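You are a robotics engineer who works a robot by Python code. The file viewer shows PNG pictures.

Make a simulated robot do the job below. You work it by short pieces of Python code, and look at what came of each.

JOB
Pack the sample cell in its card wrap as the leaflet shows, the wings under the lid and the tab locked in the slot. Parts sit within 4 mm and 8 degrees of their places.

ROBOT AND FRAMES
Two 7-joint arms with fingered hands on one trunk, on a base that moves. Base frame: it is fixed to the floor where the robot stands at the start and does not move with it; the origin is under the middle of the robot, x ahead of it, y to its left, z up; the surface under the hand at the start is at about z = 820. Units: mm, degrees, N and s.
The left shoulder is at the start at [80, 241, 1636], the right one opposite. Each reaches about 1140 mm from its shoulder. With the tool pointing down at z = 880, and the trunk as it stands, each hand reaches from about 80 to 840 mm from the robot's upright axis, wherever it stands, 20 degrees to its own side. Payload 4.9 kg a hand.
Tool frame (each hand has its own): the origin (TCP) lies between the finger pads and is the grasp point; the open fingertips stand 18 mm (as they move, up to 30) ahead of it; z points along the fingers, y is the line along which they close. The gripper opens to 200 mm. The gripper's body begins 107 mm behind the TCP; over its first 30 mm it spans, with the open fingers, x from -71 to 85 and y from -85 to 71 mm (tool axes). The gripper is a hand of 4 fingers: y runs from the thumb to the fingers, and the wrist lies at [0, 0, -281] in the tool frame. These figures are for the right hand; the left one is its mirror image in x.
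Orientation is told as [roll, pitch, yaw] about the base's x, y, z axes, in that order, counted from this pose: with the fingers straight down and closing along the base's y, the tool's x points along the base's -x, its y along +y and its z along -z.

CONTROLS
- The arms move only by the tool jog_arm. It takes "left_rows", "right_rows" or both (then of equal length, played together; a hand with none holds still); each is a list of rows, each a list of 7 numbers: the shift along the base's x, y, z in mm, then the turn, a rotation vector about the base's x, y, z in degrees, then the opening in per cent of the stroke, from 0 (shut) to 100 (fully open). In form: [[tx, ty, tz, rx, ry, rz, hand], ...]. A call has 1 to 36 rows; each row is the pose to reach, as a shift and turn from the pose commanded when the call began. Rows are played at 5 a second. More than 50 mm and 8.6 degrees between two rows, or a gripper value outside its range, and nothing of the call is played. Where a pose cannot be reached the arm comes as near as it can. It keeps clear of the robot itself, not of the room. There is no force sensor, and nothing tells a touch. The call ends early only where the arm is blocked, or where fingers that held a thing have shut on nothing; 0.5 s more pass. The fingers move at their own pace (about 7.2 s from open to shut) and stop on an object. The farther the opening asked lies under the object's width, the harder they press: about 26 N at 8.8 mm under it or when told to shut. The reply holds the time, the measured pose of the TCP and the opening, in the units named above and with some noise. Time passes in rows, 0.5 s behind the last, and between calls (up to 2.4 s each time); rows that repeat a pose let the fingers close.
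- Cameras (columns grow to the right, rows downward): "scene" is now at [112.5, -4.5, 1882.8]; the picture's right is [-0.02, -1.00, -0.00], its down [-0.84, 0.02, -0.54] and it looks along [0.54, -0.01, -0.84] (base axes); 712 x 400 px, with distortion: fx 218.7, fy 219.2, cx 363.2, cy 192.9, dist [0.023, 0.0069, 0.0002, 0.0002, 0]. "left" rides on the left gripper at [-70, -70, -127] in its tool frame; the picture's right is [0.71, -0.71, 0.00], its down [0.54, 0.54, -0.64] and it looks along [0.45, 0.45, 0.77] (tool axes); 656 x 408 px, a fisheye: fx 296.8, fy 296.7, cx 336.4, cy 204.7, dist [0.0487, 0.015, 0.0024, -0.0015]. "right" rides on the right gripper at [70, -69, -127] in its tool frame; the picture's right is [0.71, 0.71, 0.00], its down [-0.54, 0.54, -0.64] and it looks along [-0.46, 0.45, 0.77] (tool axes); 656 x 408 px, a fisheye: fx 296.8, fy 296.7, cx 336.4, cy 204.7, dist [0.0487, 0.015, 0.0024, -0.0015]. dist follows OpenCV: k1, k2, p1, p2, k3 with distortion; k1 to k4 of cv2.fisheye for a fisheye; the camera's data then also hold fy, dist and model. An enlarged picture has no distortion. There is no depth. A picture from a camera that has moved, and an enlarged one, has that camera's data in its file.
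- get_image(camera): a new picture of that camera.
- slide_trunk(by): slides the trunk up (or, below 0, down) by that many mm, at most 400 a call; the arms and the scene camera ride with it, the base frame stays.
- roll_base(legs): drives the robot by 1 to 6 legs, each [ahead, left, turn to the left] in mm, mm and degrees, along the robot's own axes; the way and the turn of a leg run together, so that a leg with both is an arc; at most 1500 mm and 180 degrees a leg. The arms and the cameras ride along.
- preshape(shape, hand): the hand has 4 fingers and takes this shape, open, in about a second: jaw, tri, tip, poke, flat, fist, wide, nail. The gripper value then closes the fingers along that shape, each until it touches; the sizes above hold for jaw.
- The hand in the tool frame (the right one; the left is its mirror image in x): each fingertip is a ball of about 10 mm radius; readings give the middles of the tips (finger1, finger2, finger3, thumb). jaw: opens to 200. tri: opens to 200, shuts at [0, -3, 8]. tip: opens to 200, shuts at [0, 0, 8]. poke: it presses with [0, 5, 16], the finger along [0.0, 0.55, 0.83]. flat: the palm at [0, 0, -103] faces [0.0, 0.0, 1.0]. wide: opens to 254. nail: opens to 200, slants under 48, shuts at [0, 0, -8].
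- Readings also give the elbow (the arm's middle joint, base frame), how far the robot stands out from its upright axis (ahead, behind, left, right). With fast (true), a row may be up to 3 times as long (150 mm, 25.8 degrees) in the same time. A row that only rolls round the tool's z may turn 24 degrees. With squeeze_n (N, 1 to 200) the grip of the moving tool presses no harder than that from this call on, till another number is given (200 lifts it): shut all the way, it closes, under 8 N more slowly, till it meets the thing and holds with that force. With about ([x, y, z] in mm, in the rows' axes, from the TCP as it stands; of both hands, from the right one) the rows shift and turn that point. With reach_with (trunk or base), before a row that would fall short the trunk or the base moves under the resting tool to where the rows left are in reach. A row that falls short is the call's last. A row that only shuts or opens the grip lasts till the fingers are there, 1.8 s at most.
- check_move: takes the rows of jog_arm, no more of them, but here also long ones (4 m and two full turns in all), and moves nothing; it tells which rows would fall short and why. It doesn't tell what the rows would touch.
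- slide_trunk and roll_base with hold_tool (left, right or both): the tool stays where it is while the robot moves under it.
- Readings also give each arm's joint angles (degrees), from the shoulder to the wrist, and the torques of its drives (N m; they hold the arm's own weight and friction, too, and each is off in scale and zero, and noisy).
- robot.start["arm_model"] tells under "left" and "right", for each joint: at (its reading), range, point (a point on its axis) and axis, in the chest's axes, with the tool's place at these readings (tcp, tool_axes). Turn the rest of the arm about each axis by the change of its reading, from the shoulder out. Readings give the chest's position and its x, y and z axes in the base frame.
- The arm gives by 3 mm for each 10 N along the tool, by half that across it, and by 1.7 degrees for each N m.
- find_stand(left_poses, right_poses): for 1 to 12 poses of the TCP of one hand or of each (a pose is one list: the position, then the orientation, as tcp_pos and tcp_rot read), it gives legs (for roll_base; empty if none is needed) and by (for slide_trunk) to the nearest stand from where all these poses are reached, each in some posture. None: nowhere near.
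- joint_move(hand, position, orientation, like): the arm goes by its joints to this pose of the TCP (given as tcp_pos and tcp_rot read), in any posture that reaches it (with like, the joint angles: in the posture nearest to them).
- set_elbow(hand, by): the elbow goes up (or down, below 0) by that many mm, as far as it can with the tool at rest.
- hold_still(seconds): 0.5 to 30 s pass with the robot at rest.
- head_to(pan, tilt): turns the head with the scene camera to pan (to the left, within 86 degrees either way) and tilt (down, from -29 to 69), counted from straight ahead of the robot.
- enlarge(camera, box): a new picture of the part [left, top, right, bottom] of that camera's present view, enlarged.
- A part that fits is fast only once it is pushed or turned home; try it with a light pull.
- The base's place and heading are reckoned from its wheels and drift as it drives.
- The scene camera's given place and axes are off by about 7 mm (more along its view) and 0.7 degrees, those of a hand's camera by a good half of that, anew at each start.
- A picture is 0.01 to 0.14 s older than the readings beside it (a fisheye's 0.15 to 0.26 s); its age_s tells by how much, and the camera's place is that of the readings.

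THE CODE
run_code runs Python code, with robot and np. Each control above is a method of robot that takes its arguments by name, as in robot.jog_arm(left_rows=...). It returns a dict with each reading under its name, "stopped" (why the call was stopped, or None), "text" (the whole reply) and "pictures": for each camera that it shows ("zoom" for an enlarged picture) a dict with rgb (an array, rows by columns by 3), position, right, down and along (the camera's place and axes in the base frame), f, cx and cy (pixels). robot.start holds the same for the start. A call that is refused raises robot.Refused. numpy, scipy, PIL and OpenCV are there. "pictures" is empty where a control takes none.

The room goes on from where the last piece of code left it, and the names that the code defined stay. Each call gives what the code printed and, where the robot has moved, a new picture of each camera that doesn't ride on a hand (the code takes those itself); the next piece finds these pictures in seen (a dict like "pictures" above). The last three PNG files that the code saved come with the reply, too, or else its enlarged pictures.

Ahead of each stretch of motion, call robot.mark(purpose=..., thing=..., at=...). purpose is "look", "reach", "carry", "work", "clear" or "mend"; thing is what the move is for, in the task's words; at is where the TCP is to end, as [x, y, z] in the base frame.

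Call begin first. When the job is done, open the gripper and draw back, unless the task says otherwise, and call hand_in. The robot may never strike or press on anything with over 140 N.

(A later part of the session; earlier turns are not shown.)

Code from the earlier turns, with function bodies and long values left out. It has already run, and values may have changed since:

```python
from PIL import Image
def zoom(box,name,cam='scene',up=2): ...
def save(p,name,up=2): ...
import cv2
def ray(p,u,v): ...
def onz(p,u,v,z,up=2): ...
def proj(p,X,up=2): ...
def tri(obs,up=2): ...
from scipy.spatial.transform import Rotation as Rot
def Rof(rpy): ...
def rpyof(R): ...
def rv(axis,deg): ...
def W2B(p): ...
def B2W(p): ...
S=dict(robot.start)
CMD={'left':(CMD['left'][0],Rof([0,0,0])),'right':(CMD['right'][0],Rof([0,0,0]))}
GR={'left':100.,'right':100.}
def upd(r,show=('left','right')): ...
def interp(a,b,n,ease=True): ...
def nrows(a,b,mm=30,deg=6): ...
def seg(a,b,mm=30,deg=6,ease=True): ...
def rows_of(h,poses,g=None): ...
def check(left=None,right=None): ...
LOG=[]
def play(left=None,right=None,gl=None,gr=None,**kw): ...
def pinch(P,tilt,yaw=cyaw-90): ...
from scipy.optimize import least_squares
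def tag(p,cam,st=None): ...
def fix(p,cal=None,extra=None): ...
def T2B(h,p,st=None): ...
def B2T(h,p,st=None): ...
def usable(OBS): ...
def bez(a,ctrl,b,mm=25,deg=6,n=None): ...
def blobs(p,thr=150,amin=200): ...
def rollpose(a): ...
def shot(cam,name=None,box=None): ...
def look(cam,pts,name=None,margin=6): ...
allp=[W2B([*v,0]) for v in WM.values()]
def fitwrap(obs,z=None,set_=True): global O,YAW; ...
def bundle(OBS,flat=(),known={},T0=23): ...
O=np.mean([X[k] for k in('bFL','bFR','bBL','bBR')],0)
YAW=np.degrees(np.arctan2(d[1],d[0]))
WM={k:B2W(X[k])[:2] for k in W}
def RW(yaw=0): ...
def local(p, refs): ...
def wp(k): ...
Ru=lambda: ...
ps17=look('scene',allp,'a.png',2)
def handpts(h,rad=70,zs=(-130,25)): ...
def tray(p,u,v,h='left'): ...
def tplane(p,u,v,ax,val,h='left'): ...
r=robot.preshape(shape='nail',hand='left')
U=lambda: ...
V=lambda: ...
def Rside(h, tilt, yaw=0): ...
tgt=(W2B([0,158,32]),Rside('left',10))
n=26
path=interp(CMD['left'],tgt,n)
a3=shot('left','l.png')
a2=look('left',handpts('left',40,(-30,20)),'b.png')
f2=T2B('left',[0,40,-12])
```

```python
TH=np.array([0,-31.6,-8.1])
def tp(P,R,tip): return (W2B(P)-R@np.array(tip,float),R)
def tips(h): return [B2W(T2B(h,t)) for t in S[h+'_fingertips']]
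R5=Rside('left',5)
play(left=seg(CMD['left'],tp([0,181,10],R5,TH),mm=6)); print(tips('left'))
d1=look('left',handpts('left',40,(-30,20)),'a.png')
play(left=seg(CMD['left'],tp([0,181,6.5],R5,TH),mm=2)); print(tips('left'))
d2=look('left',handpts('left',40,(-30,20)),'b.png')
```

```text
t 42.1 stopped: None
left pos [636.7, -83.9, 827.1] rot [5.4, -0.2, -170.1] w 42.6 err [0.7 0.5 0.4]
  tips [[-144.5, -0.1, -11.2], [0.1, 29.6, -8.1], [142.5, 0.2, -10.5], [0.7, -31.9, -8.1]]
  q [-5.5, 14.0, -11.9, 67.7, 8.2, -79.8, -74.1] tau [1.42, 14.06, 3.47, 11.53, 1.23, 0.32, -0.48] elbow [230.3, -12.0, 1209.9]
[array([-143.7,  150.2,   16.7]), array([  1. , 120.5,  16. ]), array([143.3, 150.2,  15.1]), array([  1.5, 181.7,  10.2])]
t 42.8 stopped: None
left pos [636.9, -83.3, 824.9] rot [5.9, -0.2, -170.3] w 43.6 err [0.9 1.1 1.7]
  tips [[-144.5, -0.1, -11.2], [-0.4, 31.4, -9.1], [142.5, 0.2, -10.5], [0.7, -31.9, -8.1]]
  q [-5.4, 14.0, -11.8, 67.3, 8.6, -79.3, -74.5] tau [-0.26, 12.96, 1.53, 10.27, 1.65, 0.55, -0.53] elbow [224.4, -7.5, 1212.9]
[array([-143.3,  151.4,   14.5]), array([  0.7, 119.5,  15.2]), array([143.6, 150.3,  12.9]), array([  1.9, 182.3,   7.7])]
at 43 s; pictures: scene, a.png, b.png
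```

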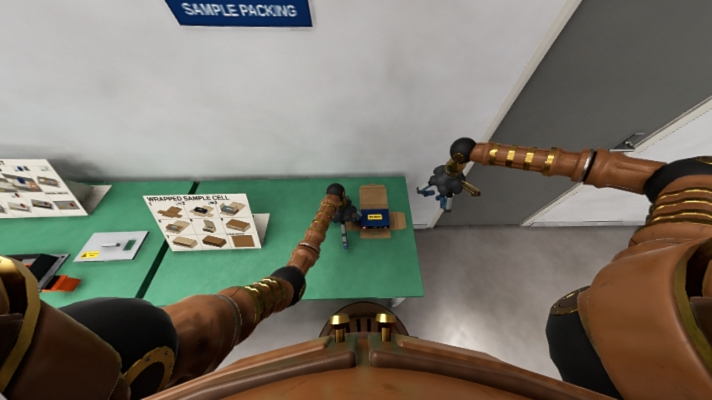

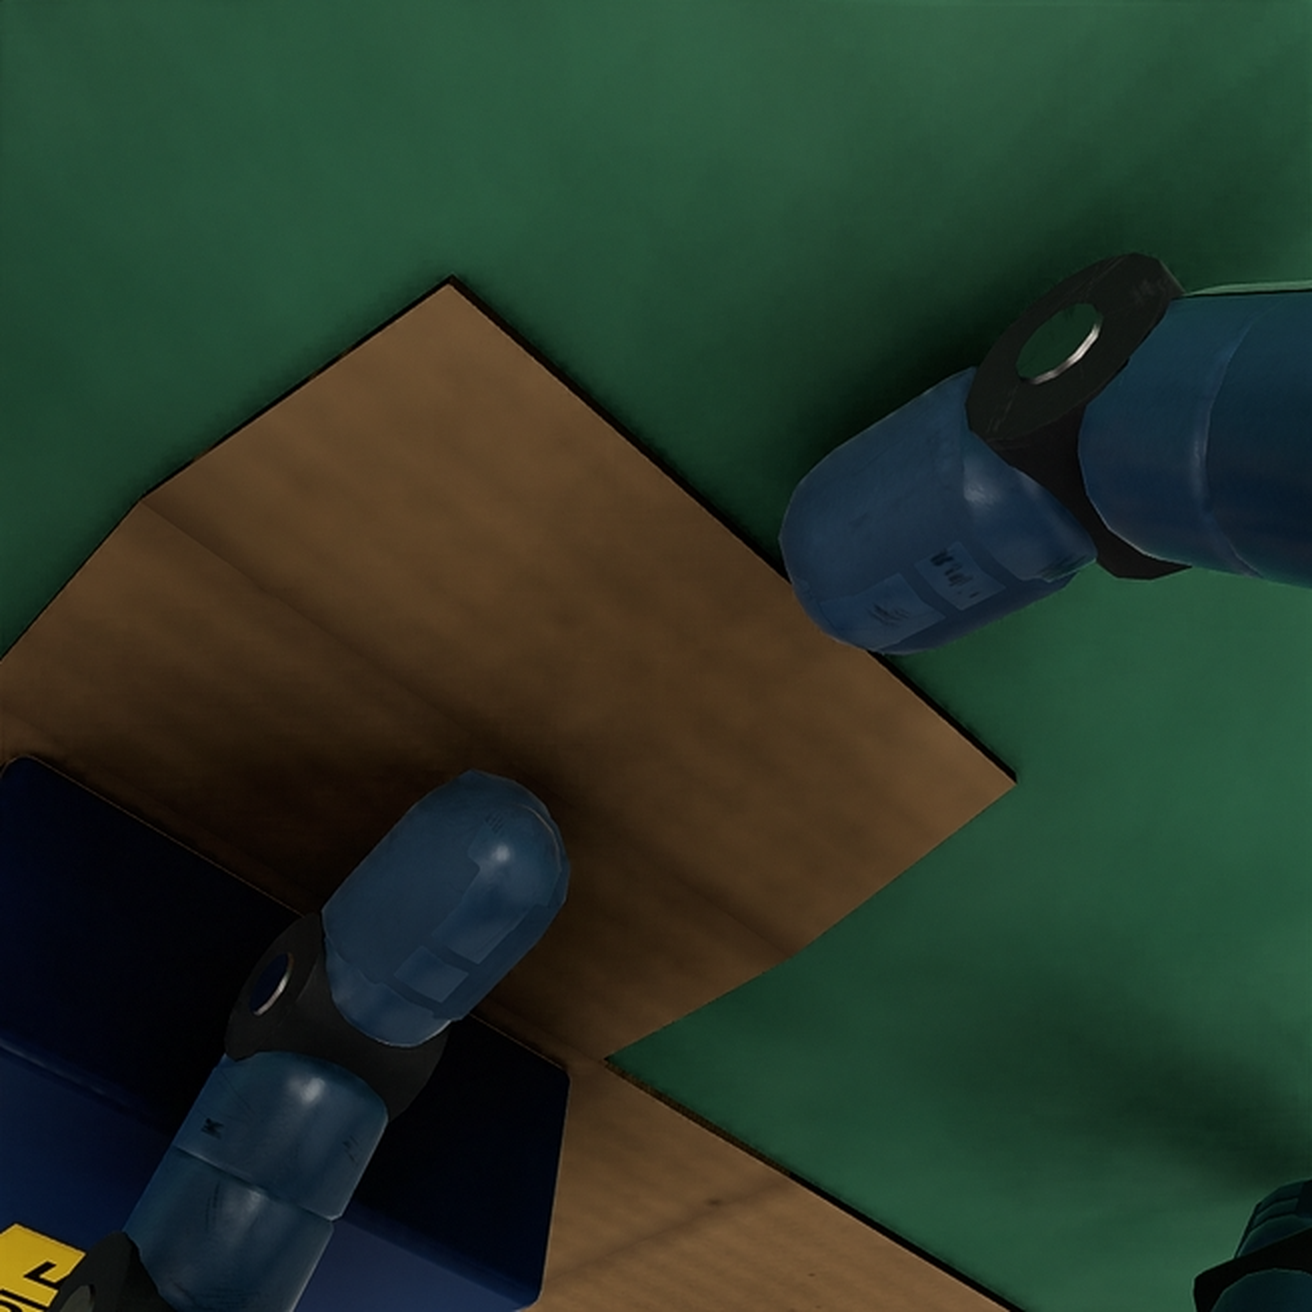

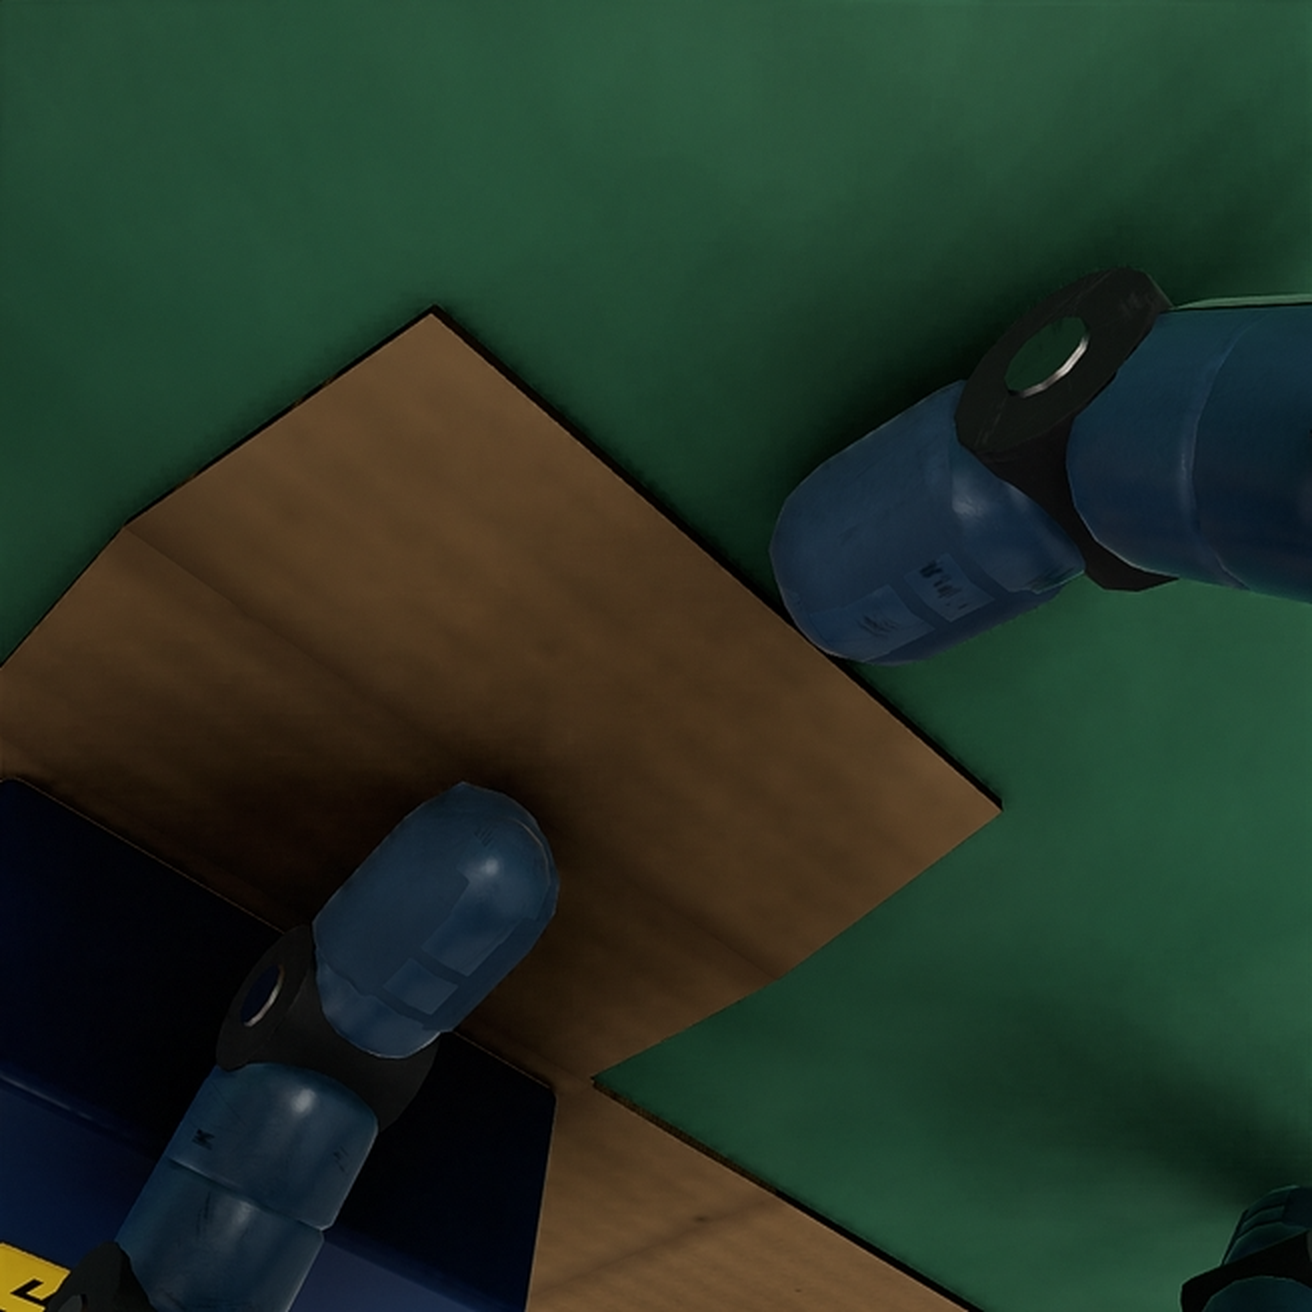

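```python
print(B2W(onz(fix(d2),432,314,O[2])),B2W(onz(fix(d2),1002,811,O[2])),B2W(onz(fix(d2),592,1081,O[2])))
robot.mark(purpose='work',thing='left wing',at=list(W2B([0,136,2])))
play(left=seg(CMD['left'],tp([0,167.5,7],R5,TH),mm=2.5)); print(tips('left'))
BOXL=[150,80,440,320]
d3=shot('left','a.png',BOXL)
a1=look('scene',allp,'b.png',2)
```

```text
[-45.2 166.3   0. ] [ 43.3 166.3   0. ] [52.1 82.2  0. ]
t 44.4 stopped: None
left pos [637.7, -95.7, 824.1] rot [5.7, -0.2, -170.0] w 43.1 err [-0.6  2.   0.4]
  tips [[-144.5, -0.1, -11.2], [0.0, 31.9, -8.6], [142.5, 0.2, -10.5], [0.7, -31.9, -8.1]]
  q [-6.5, 14.4, -12.2, 66.8, 8.6, -79.1, -72.8] tau [-0.85, 13.4, 1.6, 11.58, 1.56, 0.44, -0.42] elbow [230.2, -15.6, 1209.5]
[array([-144.7,  138.2,   13.7]), array([ -0.1, 106.5,  13.8]), array([142.3, 138.7,  12.1]), array([  0.4, 170. ,   7. ])]
at 44 s; pictures: scene, a.png, b.png
```

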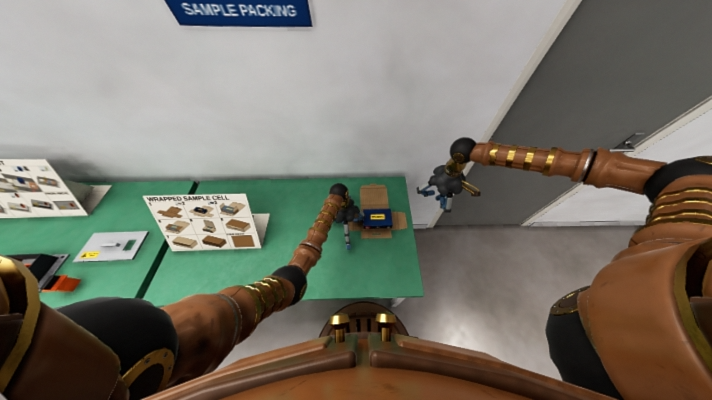

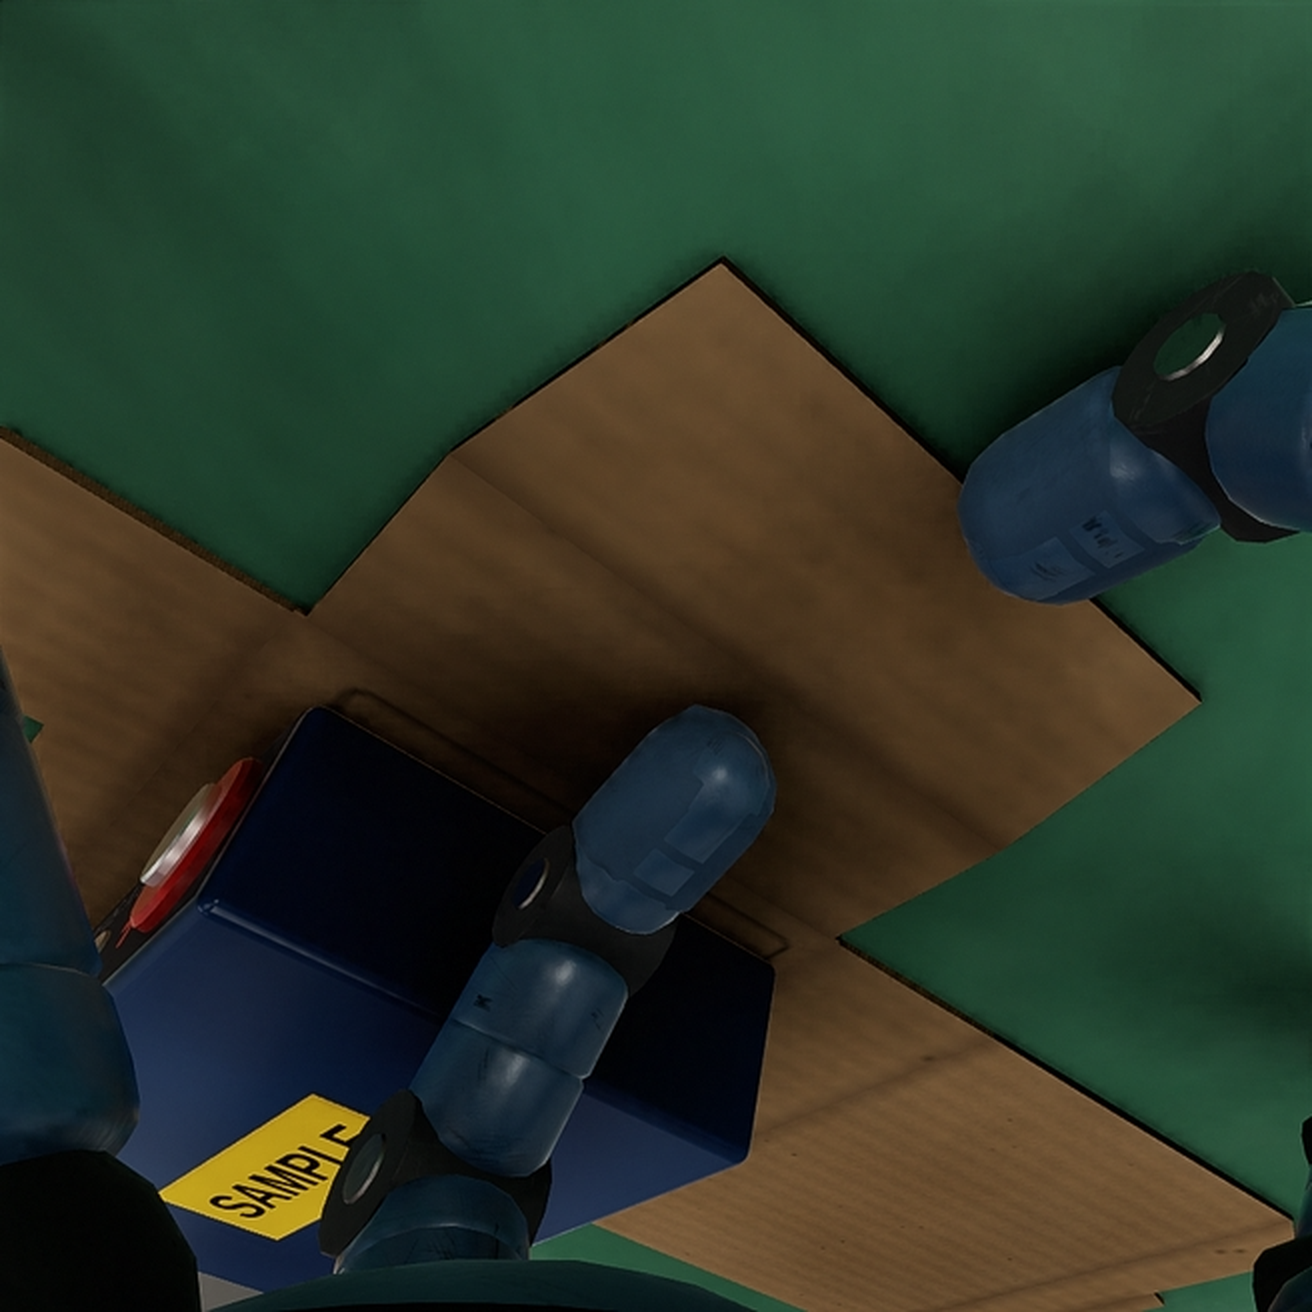

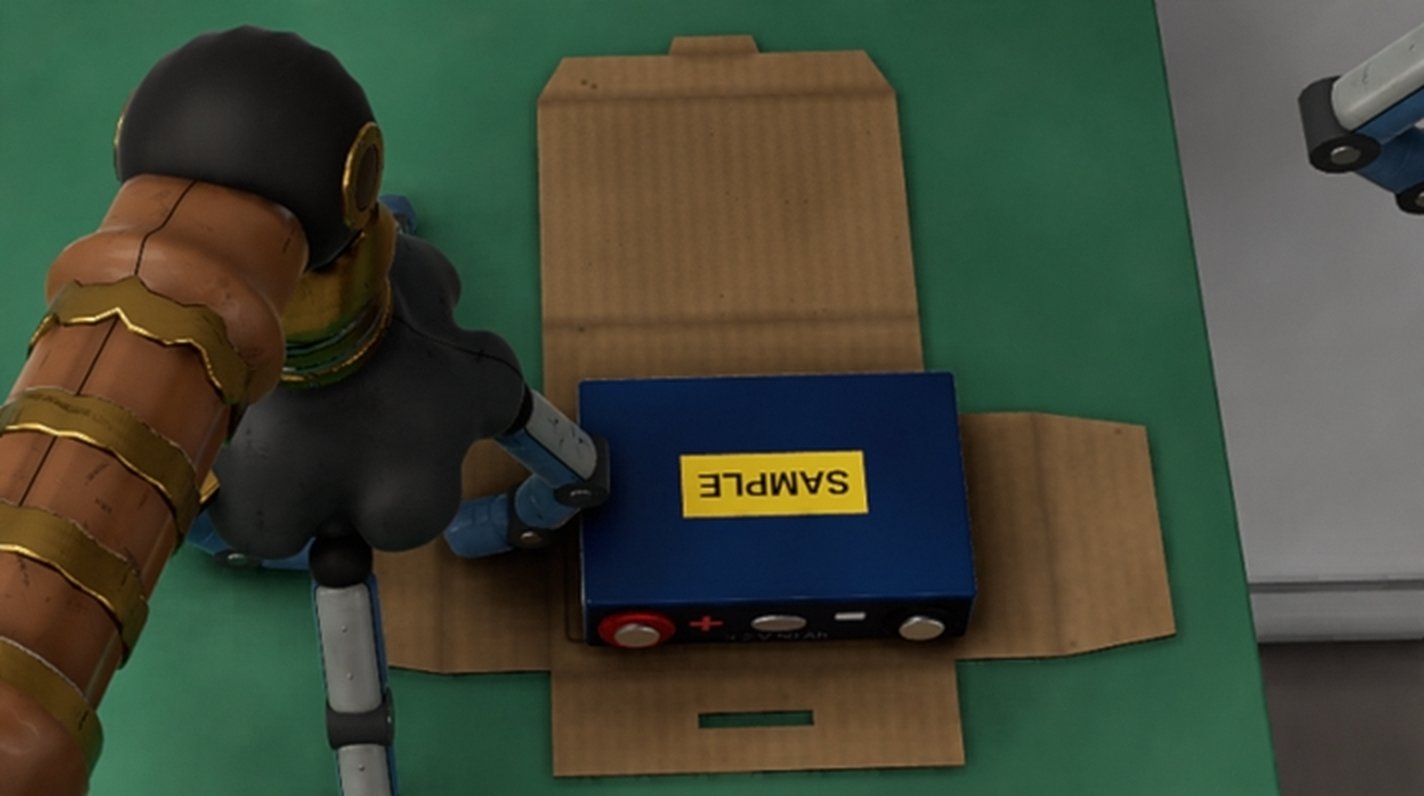

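```python
def pnp(p,refs,rotsd=0.3):
    # pose of the wrap (offset in wrap axes, yaw) as this camera sees it
    M=np.array([r[0] if not isinstance(r[0],str) else [*WM[r[0]],0] for r in refs],float); Uv=np.array([r[1] for r in refs],float); q=fix(p)
    def res(x):
        P=np.array([W2B(Rot.from_rotvec(np.radians(x[3:])).apply(m)+x[:3]) for m in M])
        return np.r_[(proj(q,P)-Uv).ravel()/2,x[3:5]/rotsd]
    s=least_squares(res,np.zeros(6))
    with np.printoptions(precision=2): print('wrap offset',s.x,'maxres px',np.abs(s.fun[:-2]).max()*2)
    return s.x
x=pnp(d3,[('wLf',(722,264)),('wLb',(1200,701)),('bFL',(305,615)),('bBL',(836,939)),('sLf',(449,455)),('lidL',(1291,1218))])
x2=pnp(d2,[('wLf',(432,314)),('wLb',(1002,811)),('bBL',(592,1081)),('sLf',(126,526))])
x2=pnp(a2,[('wLf',(468,226)),('wLb',(963,679)),('bBL',(608,920)),('bFL',(68,565)),('lidL',(1100,1254)),('lipL',(1108,1300))])
ob=[('fL',a1,(553,776)),('fR',a1,(964,764)),('bFR',a1,(955,659)),('bFL',a1,(551,671)),('wRf',a1,(1175,634)),('wRb',a1,(1145,426)),('lipL',a1,(563,58)),('lipR',a1,(864,50))]
fitwrap(ob,set_=False); print(O,YAW)
print([B2W(onz(fix(a1),*uv,O[2]+40)) for uv in((680,455),(863,451),(867,513),(683,518))])
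print([B2W(onz(fix(ps17),*uv,O[2])) for uv in((546,776),(957,765))])
```

```text
wrap offset [ 0.16 -1.75 -1.   -0.05 -0.    0.3 ] maxres px 1.2818655708229016
wrap offset [ 1.26  1.84 -2.12  0.02 -0.38  0.45] maxres px 1.128960001078326
wrap offset [ 0.78  0.85 -2.14  0.09 -0.32  0.23] maxres px 4.374576614176021
scene [ 662.7 -235.2] 10.075 0.626 1.0
all [ 662.7 -235.2] 10.075472724791723 0.6262204133539058
[ 661.4 -231.1  822. ] 9.837676601757215
[array([17.4, 21.4, 40. ]), array([ 17.4, -49.1,  40. ]), array([ -9. , -48.6,  40. ]), array([-9.4, 21.3, 40. ])]
[array([-95.3,  77.5,  -0. ]), array([-94.7, -76.9,  -0. ])]
at 44 s; pictures: none, as the robot has not moved
```

```python
O=np.array([662.7,-235.2,822.]); YAW=10.07
def THw(wd): return np.array([0,-(wd/2+10.2),-8.1])
R4=Rside('left',4)
# wrap frame is now 3.9 mm further right; thumb reads v=174, edge (own camera) 165.5
path=interp(CMD['left'],tp([0,176.5,7],R4,THw(24)),4,ease=False)
robot.mark(purpose='mend',thing='left wing',at=list(path[-1][0]))
play(left=path+interp(path[-1],tp([0,176.5,4.5],R4,THw(24)),2),gl=[19,16.5,14,12,12,12]); print(tips('left'))
d4=shot('left','a.png',BOXL)
```

```text
t 46.1 stopped: None
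left pos [636.6, -83.4, 822.3] rot [4.1, 0.1, -169.8] w 32.4 err [0.8 0.4 2.3]
  tips [[-135.3, 1.0, -4.6], [0.0, 22.6, -9.5], [134.0, 1.2, -3.8], [0.5, -23.2, -11.2]]
  q [-5.9, 14.3, -12.3, 66.8, 6.9, -79.2, -72.8] tau [3.91, 11.75, 5.08, 8.65, -0.47, -0.1, -0.62] elbow [232.1, -12.3, 1213.5]
[array([-134.5,  153. ,    4.7]), array([  0.9, 132.2,  11.4]), array([134.8, 153.4,   4.4]), array([  1.3, 178. ,   9.8])]
at 46 s; pictures: scene, a.png
```

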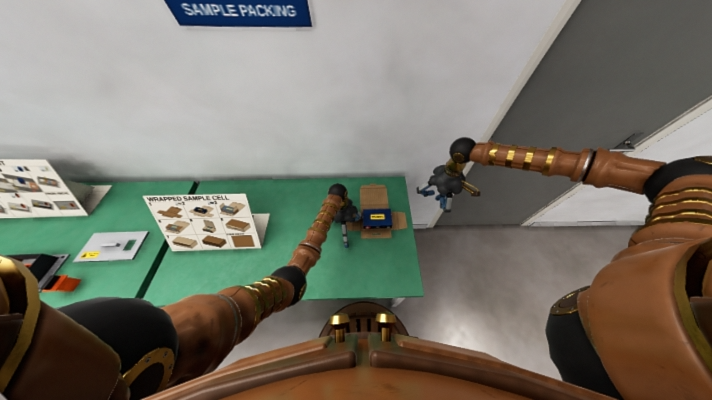

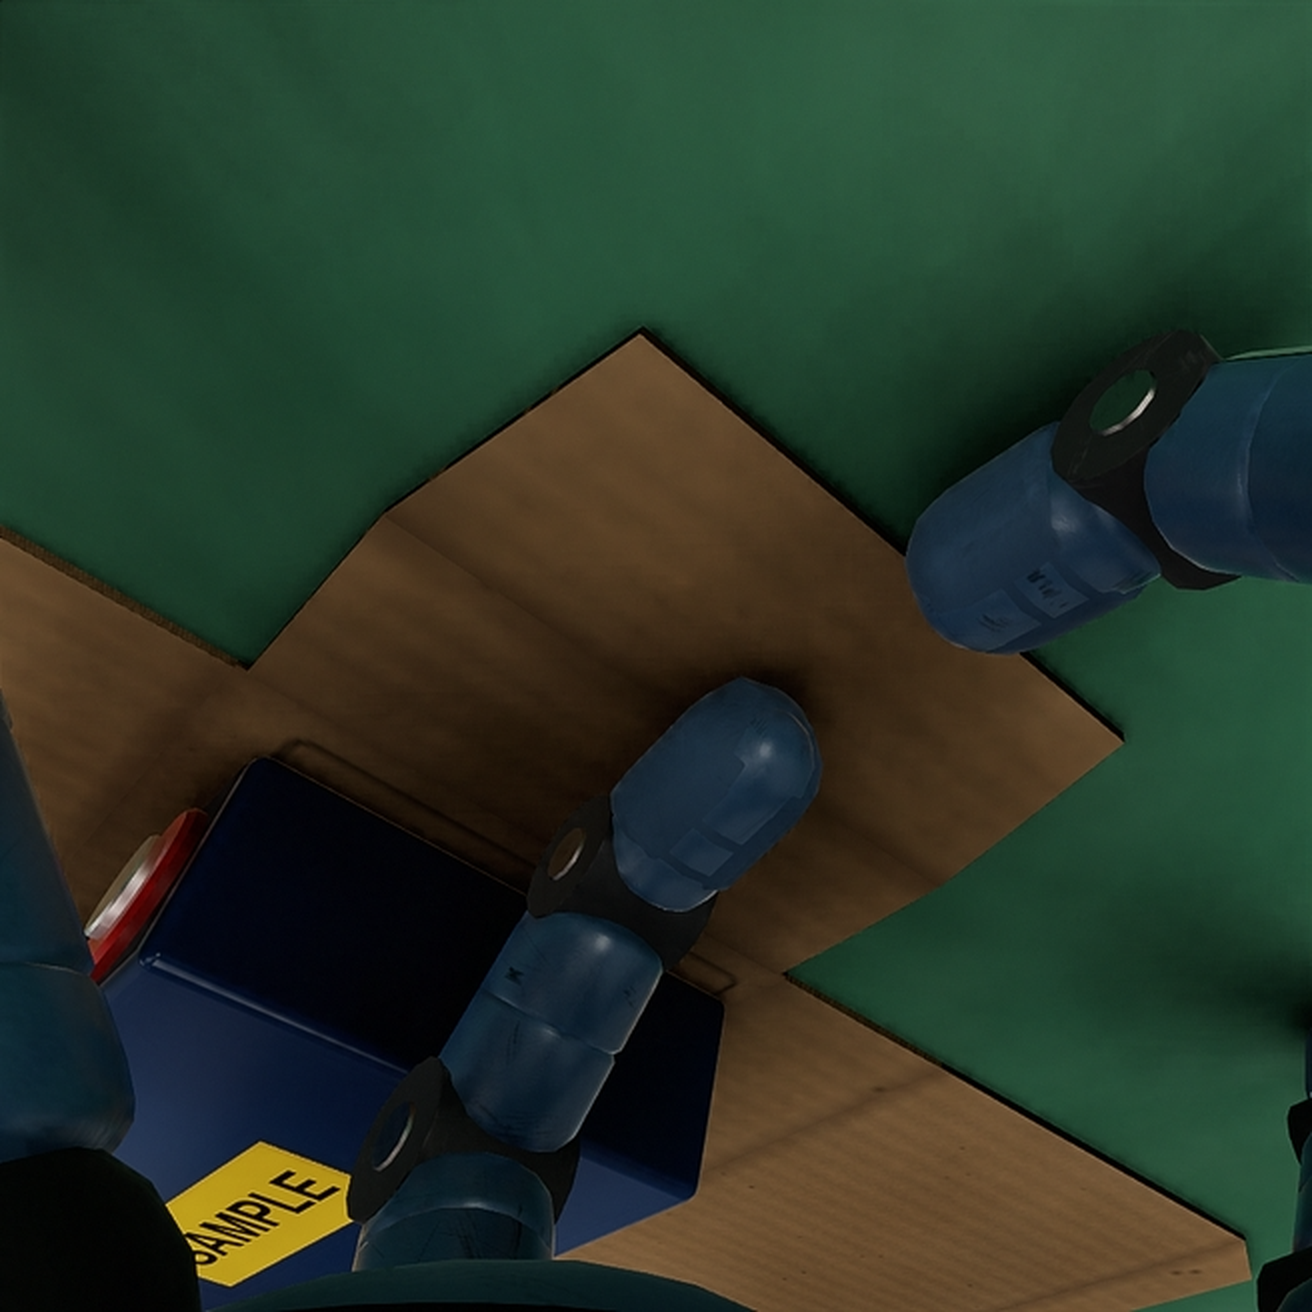

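```python
x=pnp(d4,[('wLf',(640,335)),('wLb',(1124,742)),('bFL',(247,670)),('bBL',(783,974)),('sLf',(384,514)),('lidL',(1245,1240))])
print('thumb DIP',tplane(d4,1121,399,0,-11.5),'f2 DIP',tplane(d4,565,853,0,-11.5))
St=LOG[-2][1]
def tplane2(p,u,v,ax,val,st,h='left'):
    o,d=ray(fix(p),(u+.5)/2-.5,(v+.5)/2-.5); o=B2T(h,o,st); d=Rof(st[h+'_tcp_rot']).T@d; return o+d*(val-o[ax])/d[ax]
print('before: thumb DIP',tplane2(d3,1188,345,0,-11.5,St),'f2',tplane2(d3,529,883,0,-11.5,St))
def mark_img(p,pts,name,col=(255,255,0)):
    im=cv2.resize(np.asarray(p['rgb']).astype('uint8'),None,fx=2,fy=2,interpolation=cv2.INTER_CUBIC); q=fix(p)
    for P,r_ in pts:
        uv=proj(q,P)[0]; cv2.circle(im,tuple(int(t) for t in uv),3,col,-1)
        if r_:
            d=P-q['position']; d/=np.linalg.norm(d); e1=np.cross(d,[0,0,1.]); e1/=np.linalg.norm(e1); e2=np.cross(d,e1)
            c=proj(q,[P+r_*(np.cos(t)*e1+np.sin(t)*e2) for t in np.linspace(0,6.283,40)]); cv2.polylines(im,[c.astype('int32')],True,col,1)
    Image.fromarray(im).save(name)
mark_img(d4,[(T2B('left',t),10) for t in S['left_fingertips']],'a.png')
mark_img(d3,[(T2B('left',t,St),10) for t in St['left_fingertips']],'b.png')
f=shot('left','c.png')
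```

```text
wrap offset [-0.61  1.61 -0.72  0.11 -0.19  0.08] maxres px 1.9621620727118625
thumb DIP [-11.5 -48.3 -19.6] f2 DIP [-11.5  46.7 -19.7]
before: thumb DIP [-11.5 -57.2 -18.6] f2 [-11.5  54.3 -19.5]
at 46 s; pictures: a.png, b.png, c.png
```

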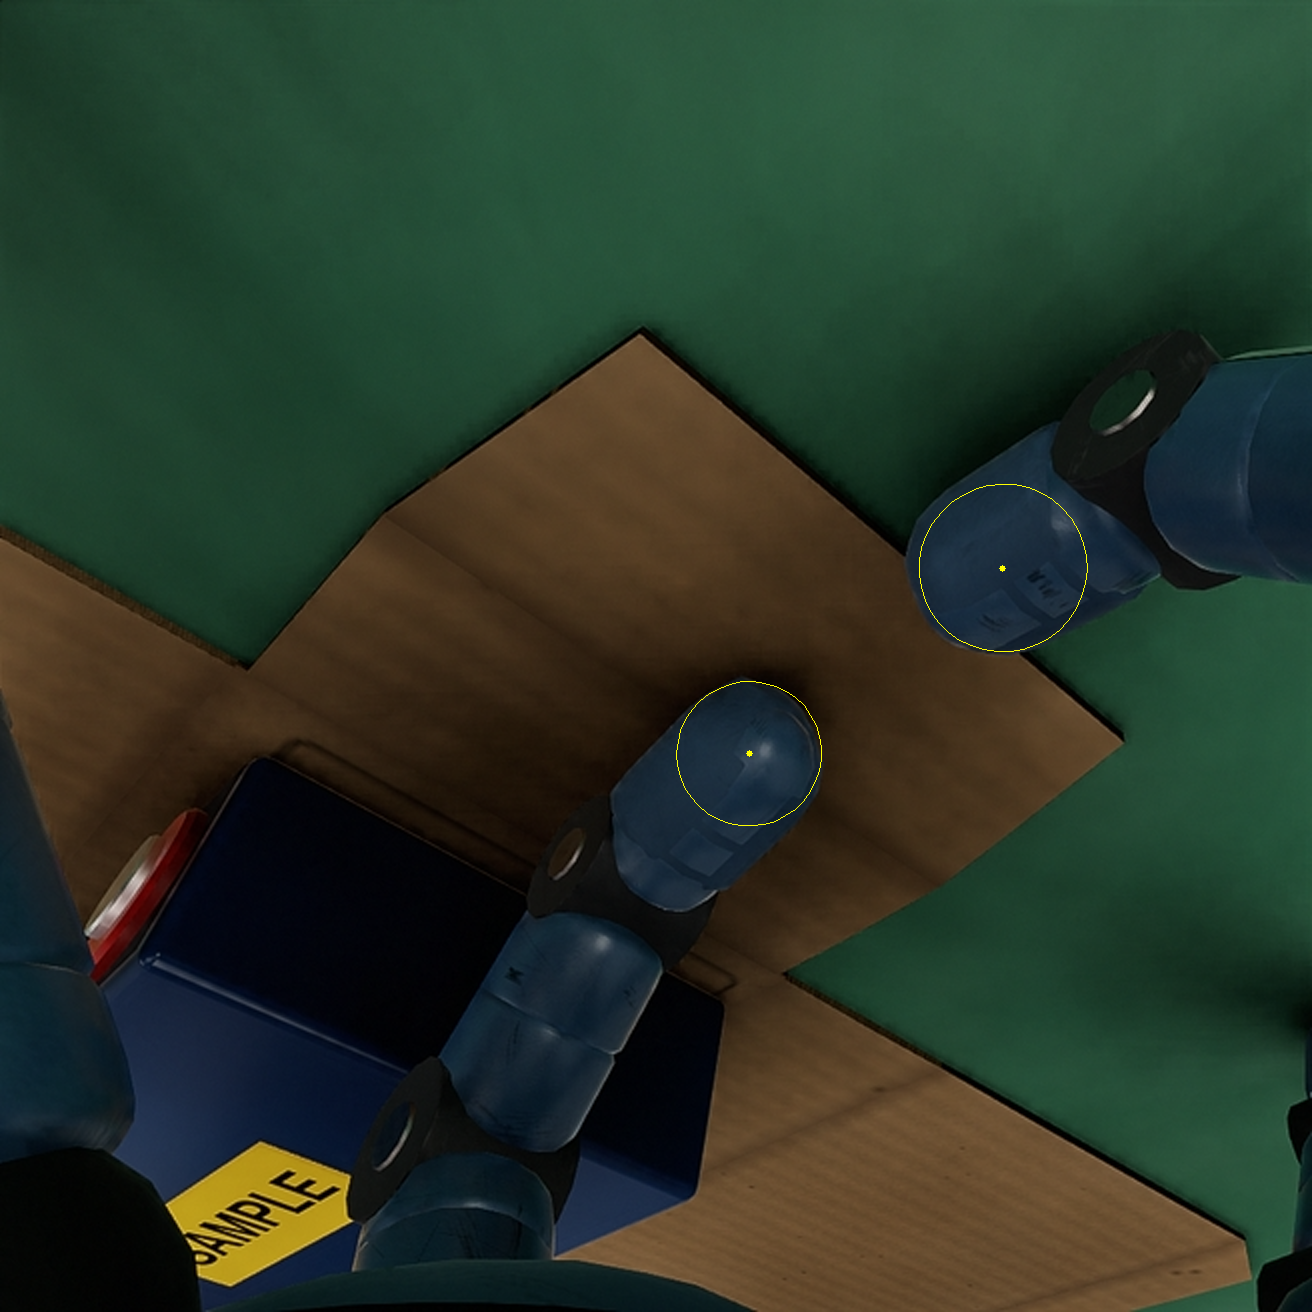

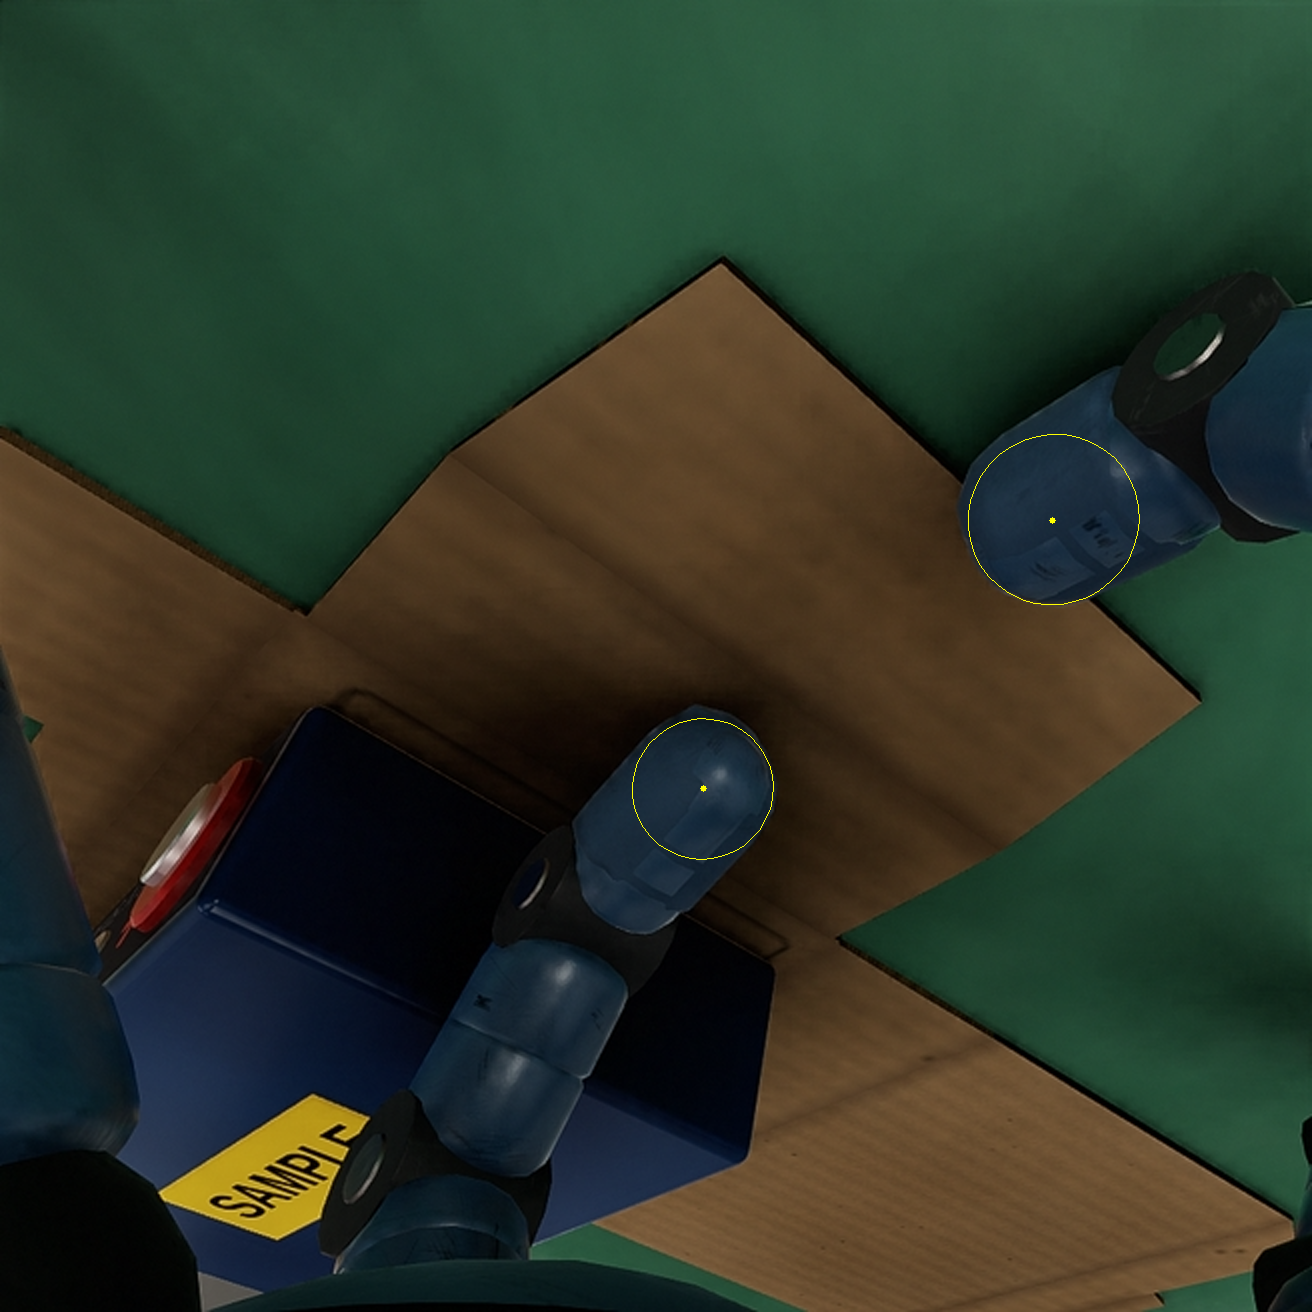

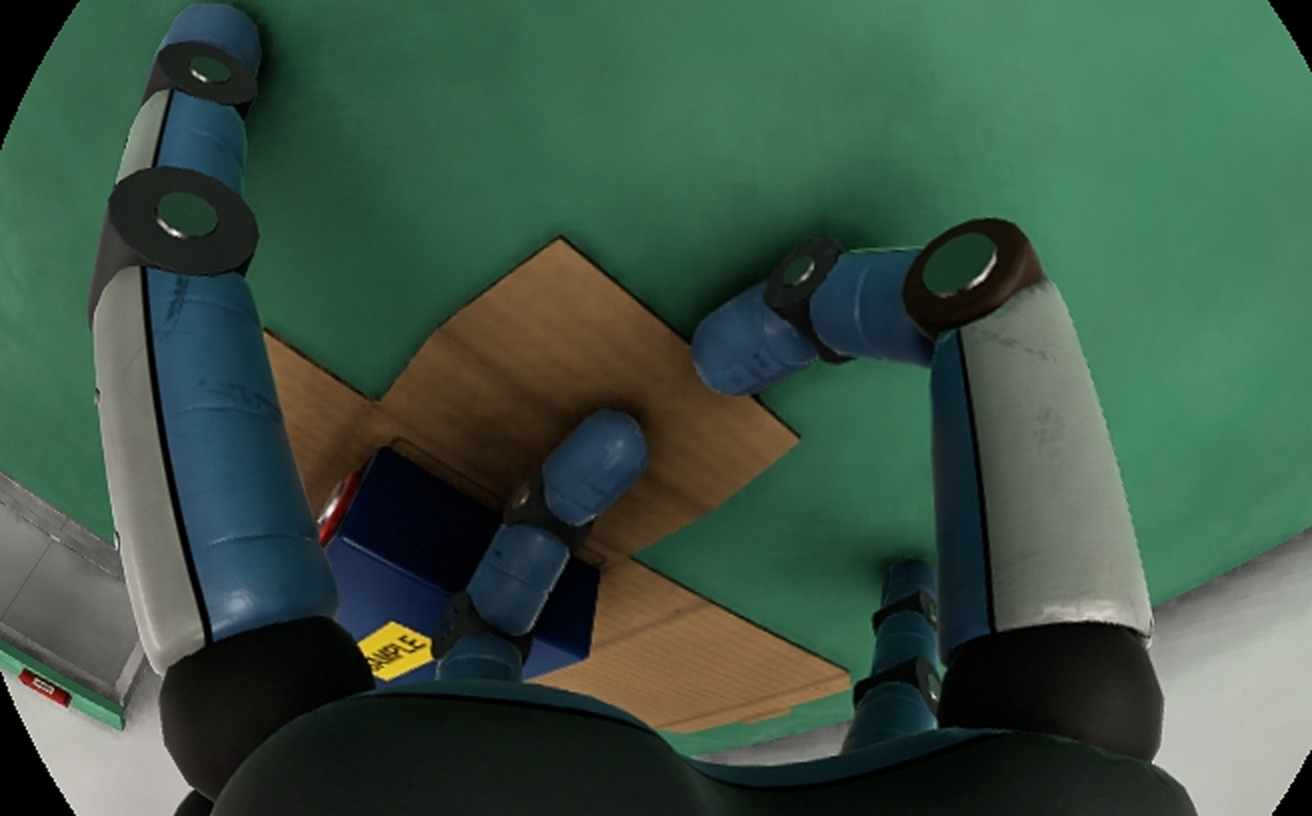

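```python
R8=Rside('left',8)
robot.mark(purpose='work',thing='left wing',at=list(tp([0,168,7],R8,THw(24))[0]))
play(left=interp(CMD['left'],tp([0,175.5,7],R8,THw(24)),3)); print(tips('left'))
d5=shot('left',None,BOXL); mark_img(d5,[(T2B('left',t),10) for t in S['left_fingertips']],'a.png')
```

```text
t 47.5 stopped: None
left pos [636.1, -85.4, 823.3] rot [7.7, 0.1, -169.7] w 25.0 err [ 0.  -0.2 -0.8]
  tips [[-147.0, -0.4, -13.8], [-0.1, 22.1, -9.2], [149.6, -0.3, -15.2], [0.3, -21.1, -8.7]]
  q [-4.8, 13.3, -11.3, 67.9, 10.2, -78.6, -75.5] tau [2.32, 13.3, 4.72, 12.62, 0.5, -0.13, -0.55] elbow [223.7, -7.8, 1207.8]
[array([-147. ,  153.8,   14.7]), array([ -0. , 131.5,  13.4]), array([149.6, 155.1,  16.6]), array([  0.2, 174.2,   7.1])]
at 47 s; pictures: scene, a.png
```

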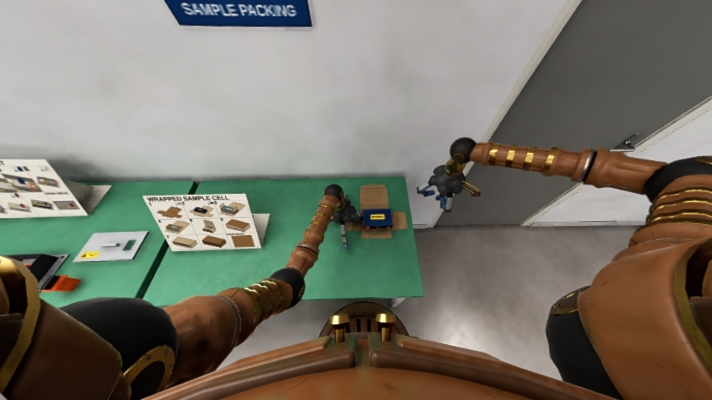

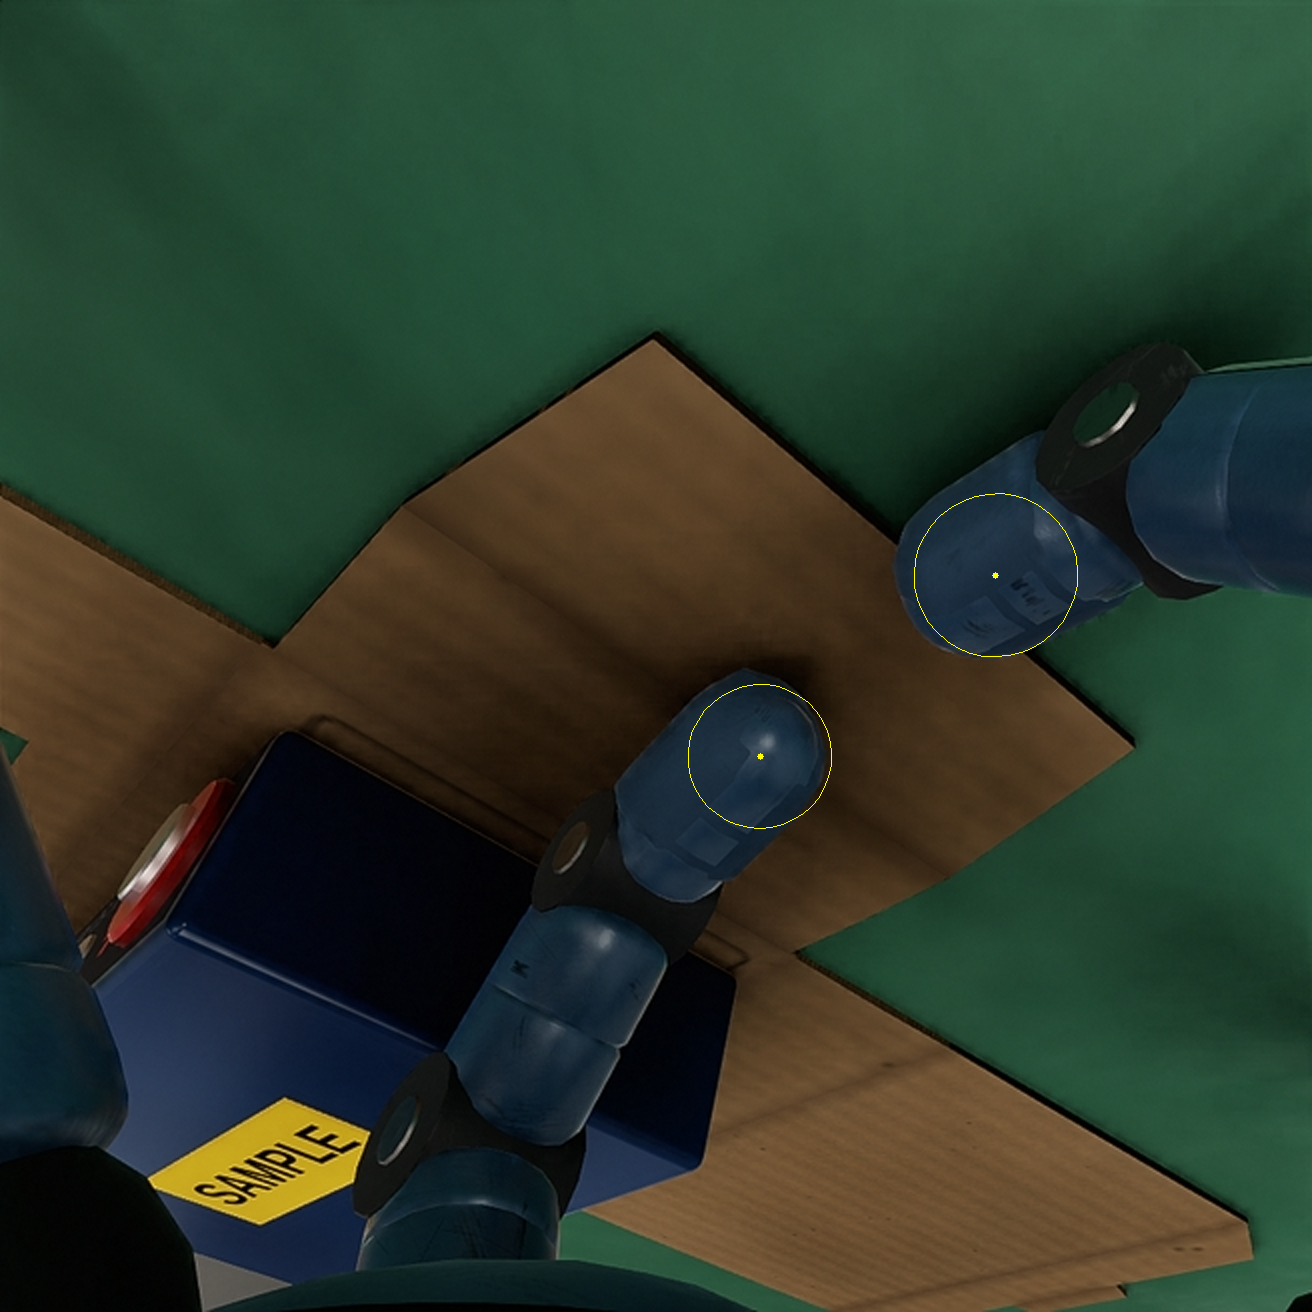

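```python
x=pnp(d5,[('wLf',(653,339)),('wLb',(1135,747)),('bFL',(274,648)),('bBL',(795,952)),('sLf',(402,504)),('lidL',(1247,1221))])
play(left=interp(CMD['left'],tp([0,176.5,4],R8,THw(24)),2)); print(tips('left'))
d6=shot('left',None,BOXL); mark_img(d6,[(T2B('left',t),10) for t in S['left_fingertips']],'a.png')
```

```text
wrap offset [-1.54  0.81  0.05  0.14 -0.17  0.25] maxres px 1.9757668158270008
t 48.4 stopped: None
left pos [634.6, -83.5, 824.1] rot [7.7, 0.0, -169.8] w 25.1 err [-1.3  0.7  3. ]
  tips [[-146.0, -0.3, -12.9], [-0.1, 22.1, -9.2], [146.0, 0.2, -12.6], [0.3, -21.1, -8.7]]
  q [-4.8, 13.4, -11.3, 67.5, 10.1, -78.4, -75.5] tau [2.18, 12.99, 3.49, 10.01, 0.46, 0.19, -0.42] elbow [223.6, -12.0, 1209.8]
[array([-147.1,  156. ,   14.8]), array([ -1.2, 133.6,  14.2]), array([144.9, 156.1,  14.6]), array([ -0.9, 176.4,   7.9])]
at 48 s; pictures: scene, a.png
```

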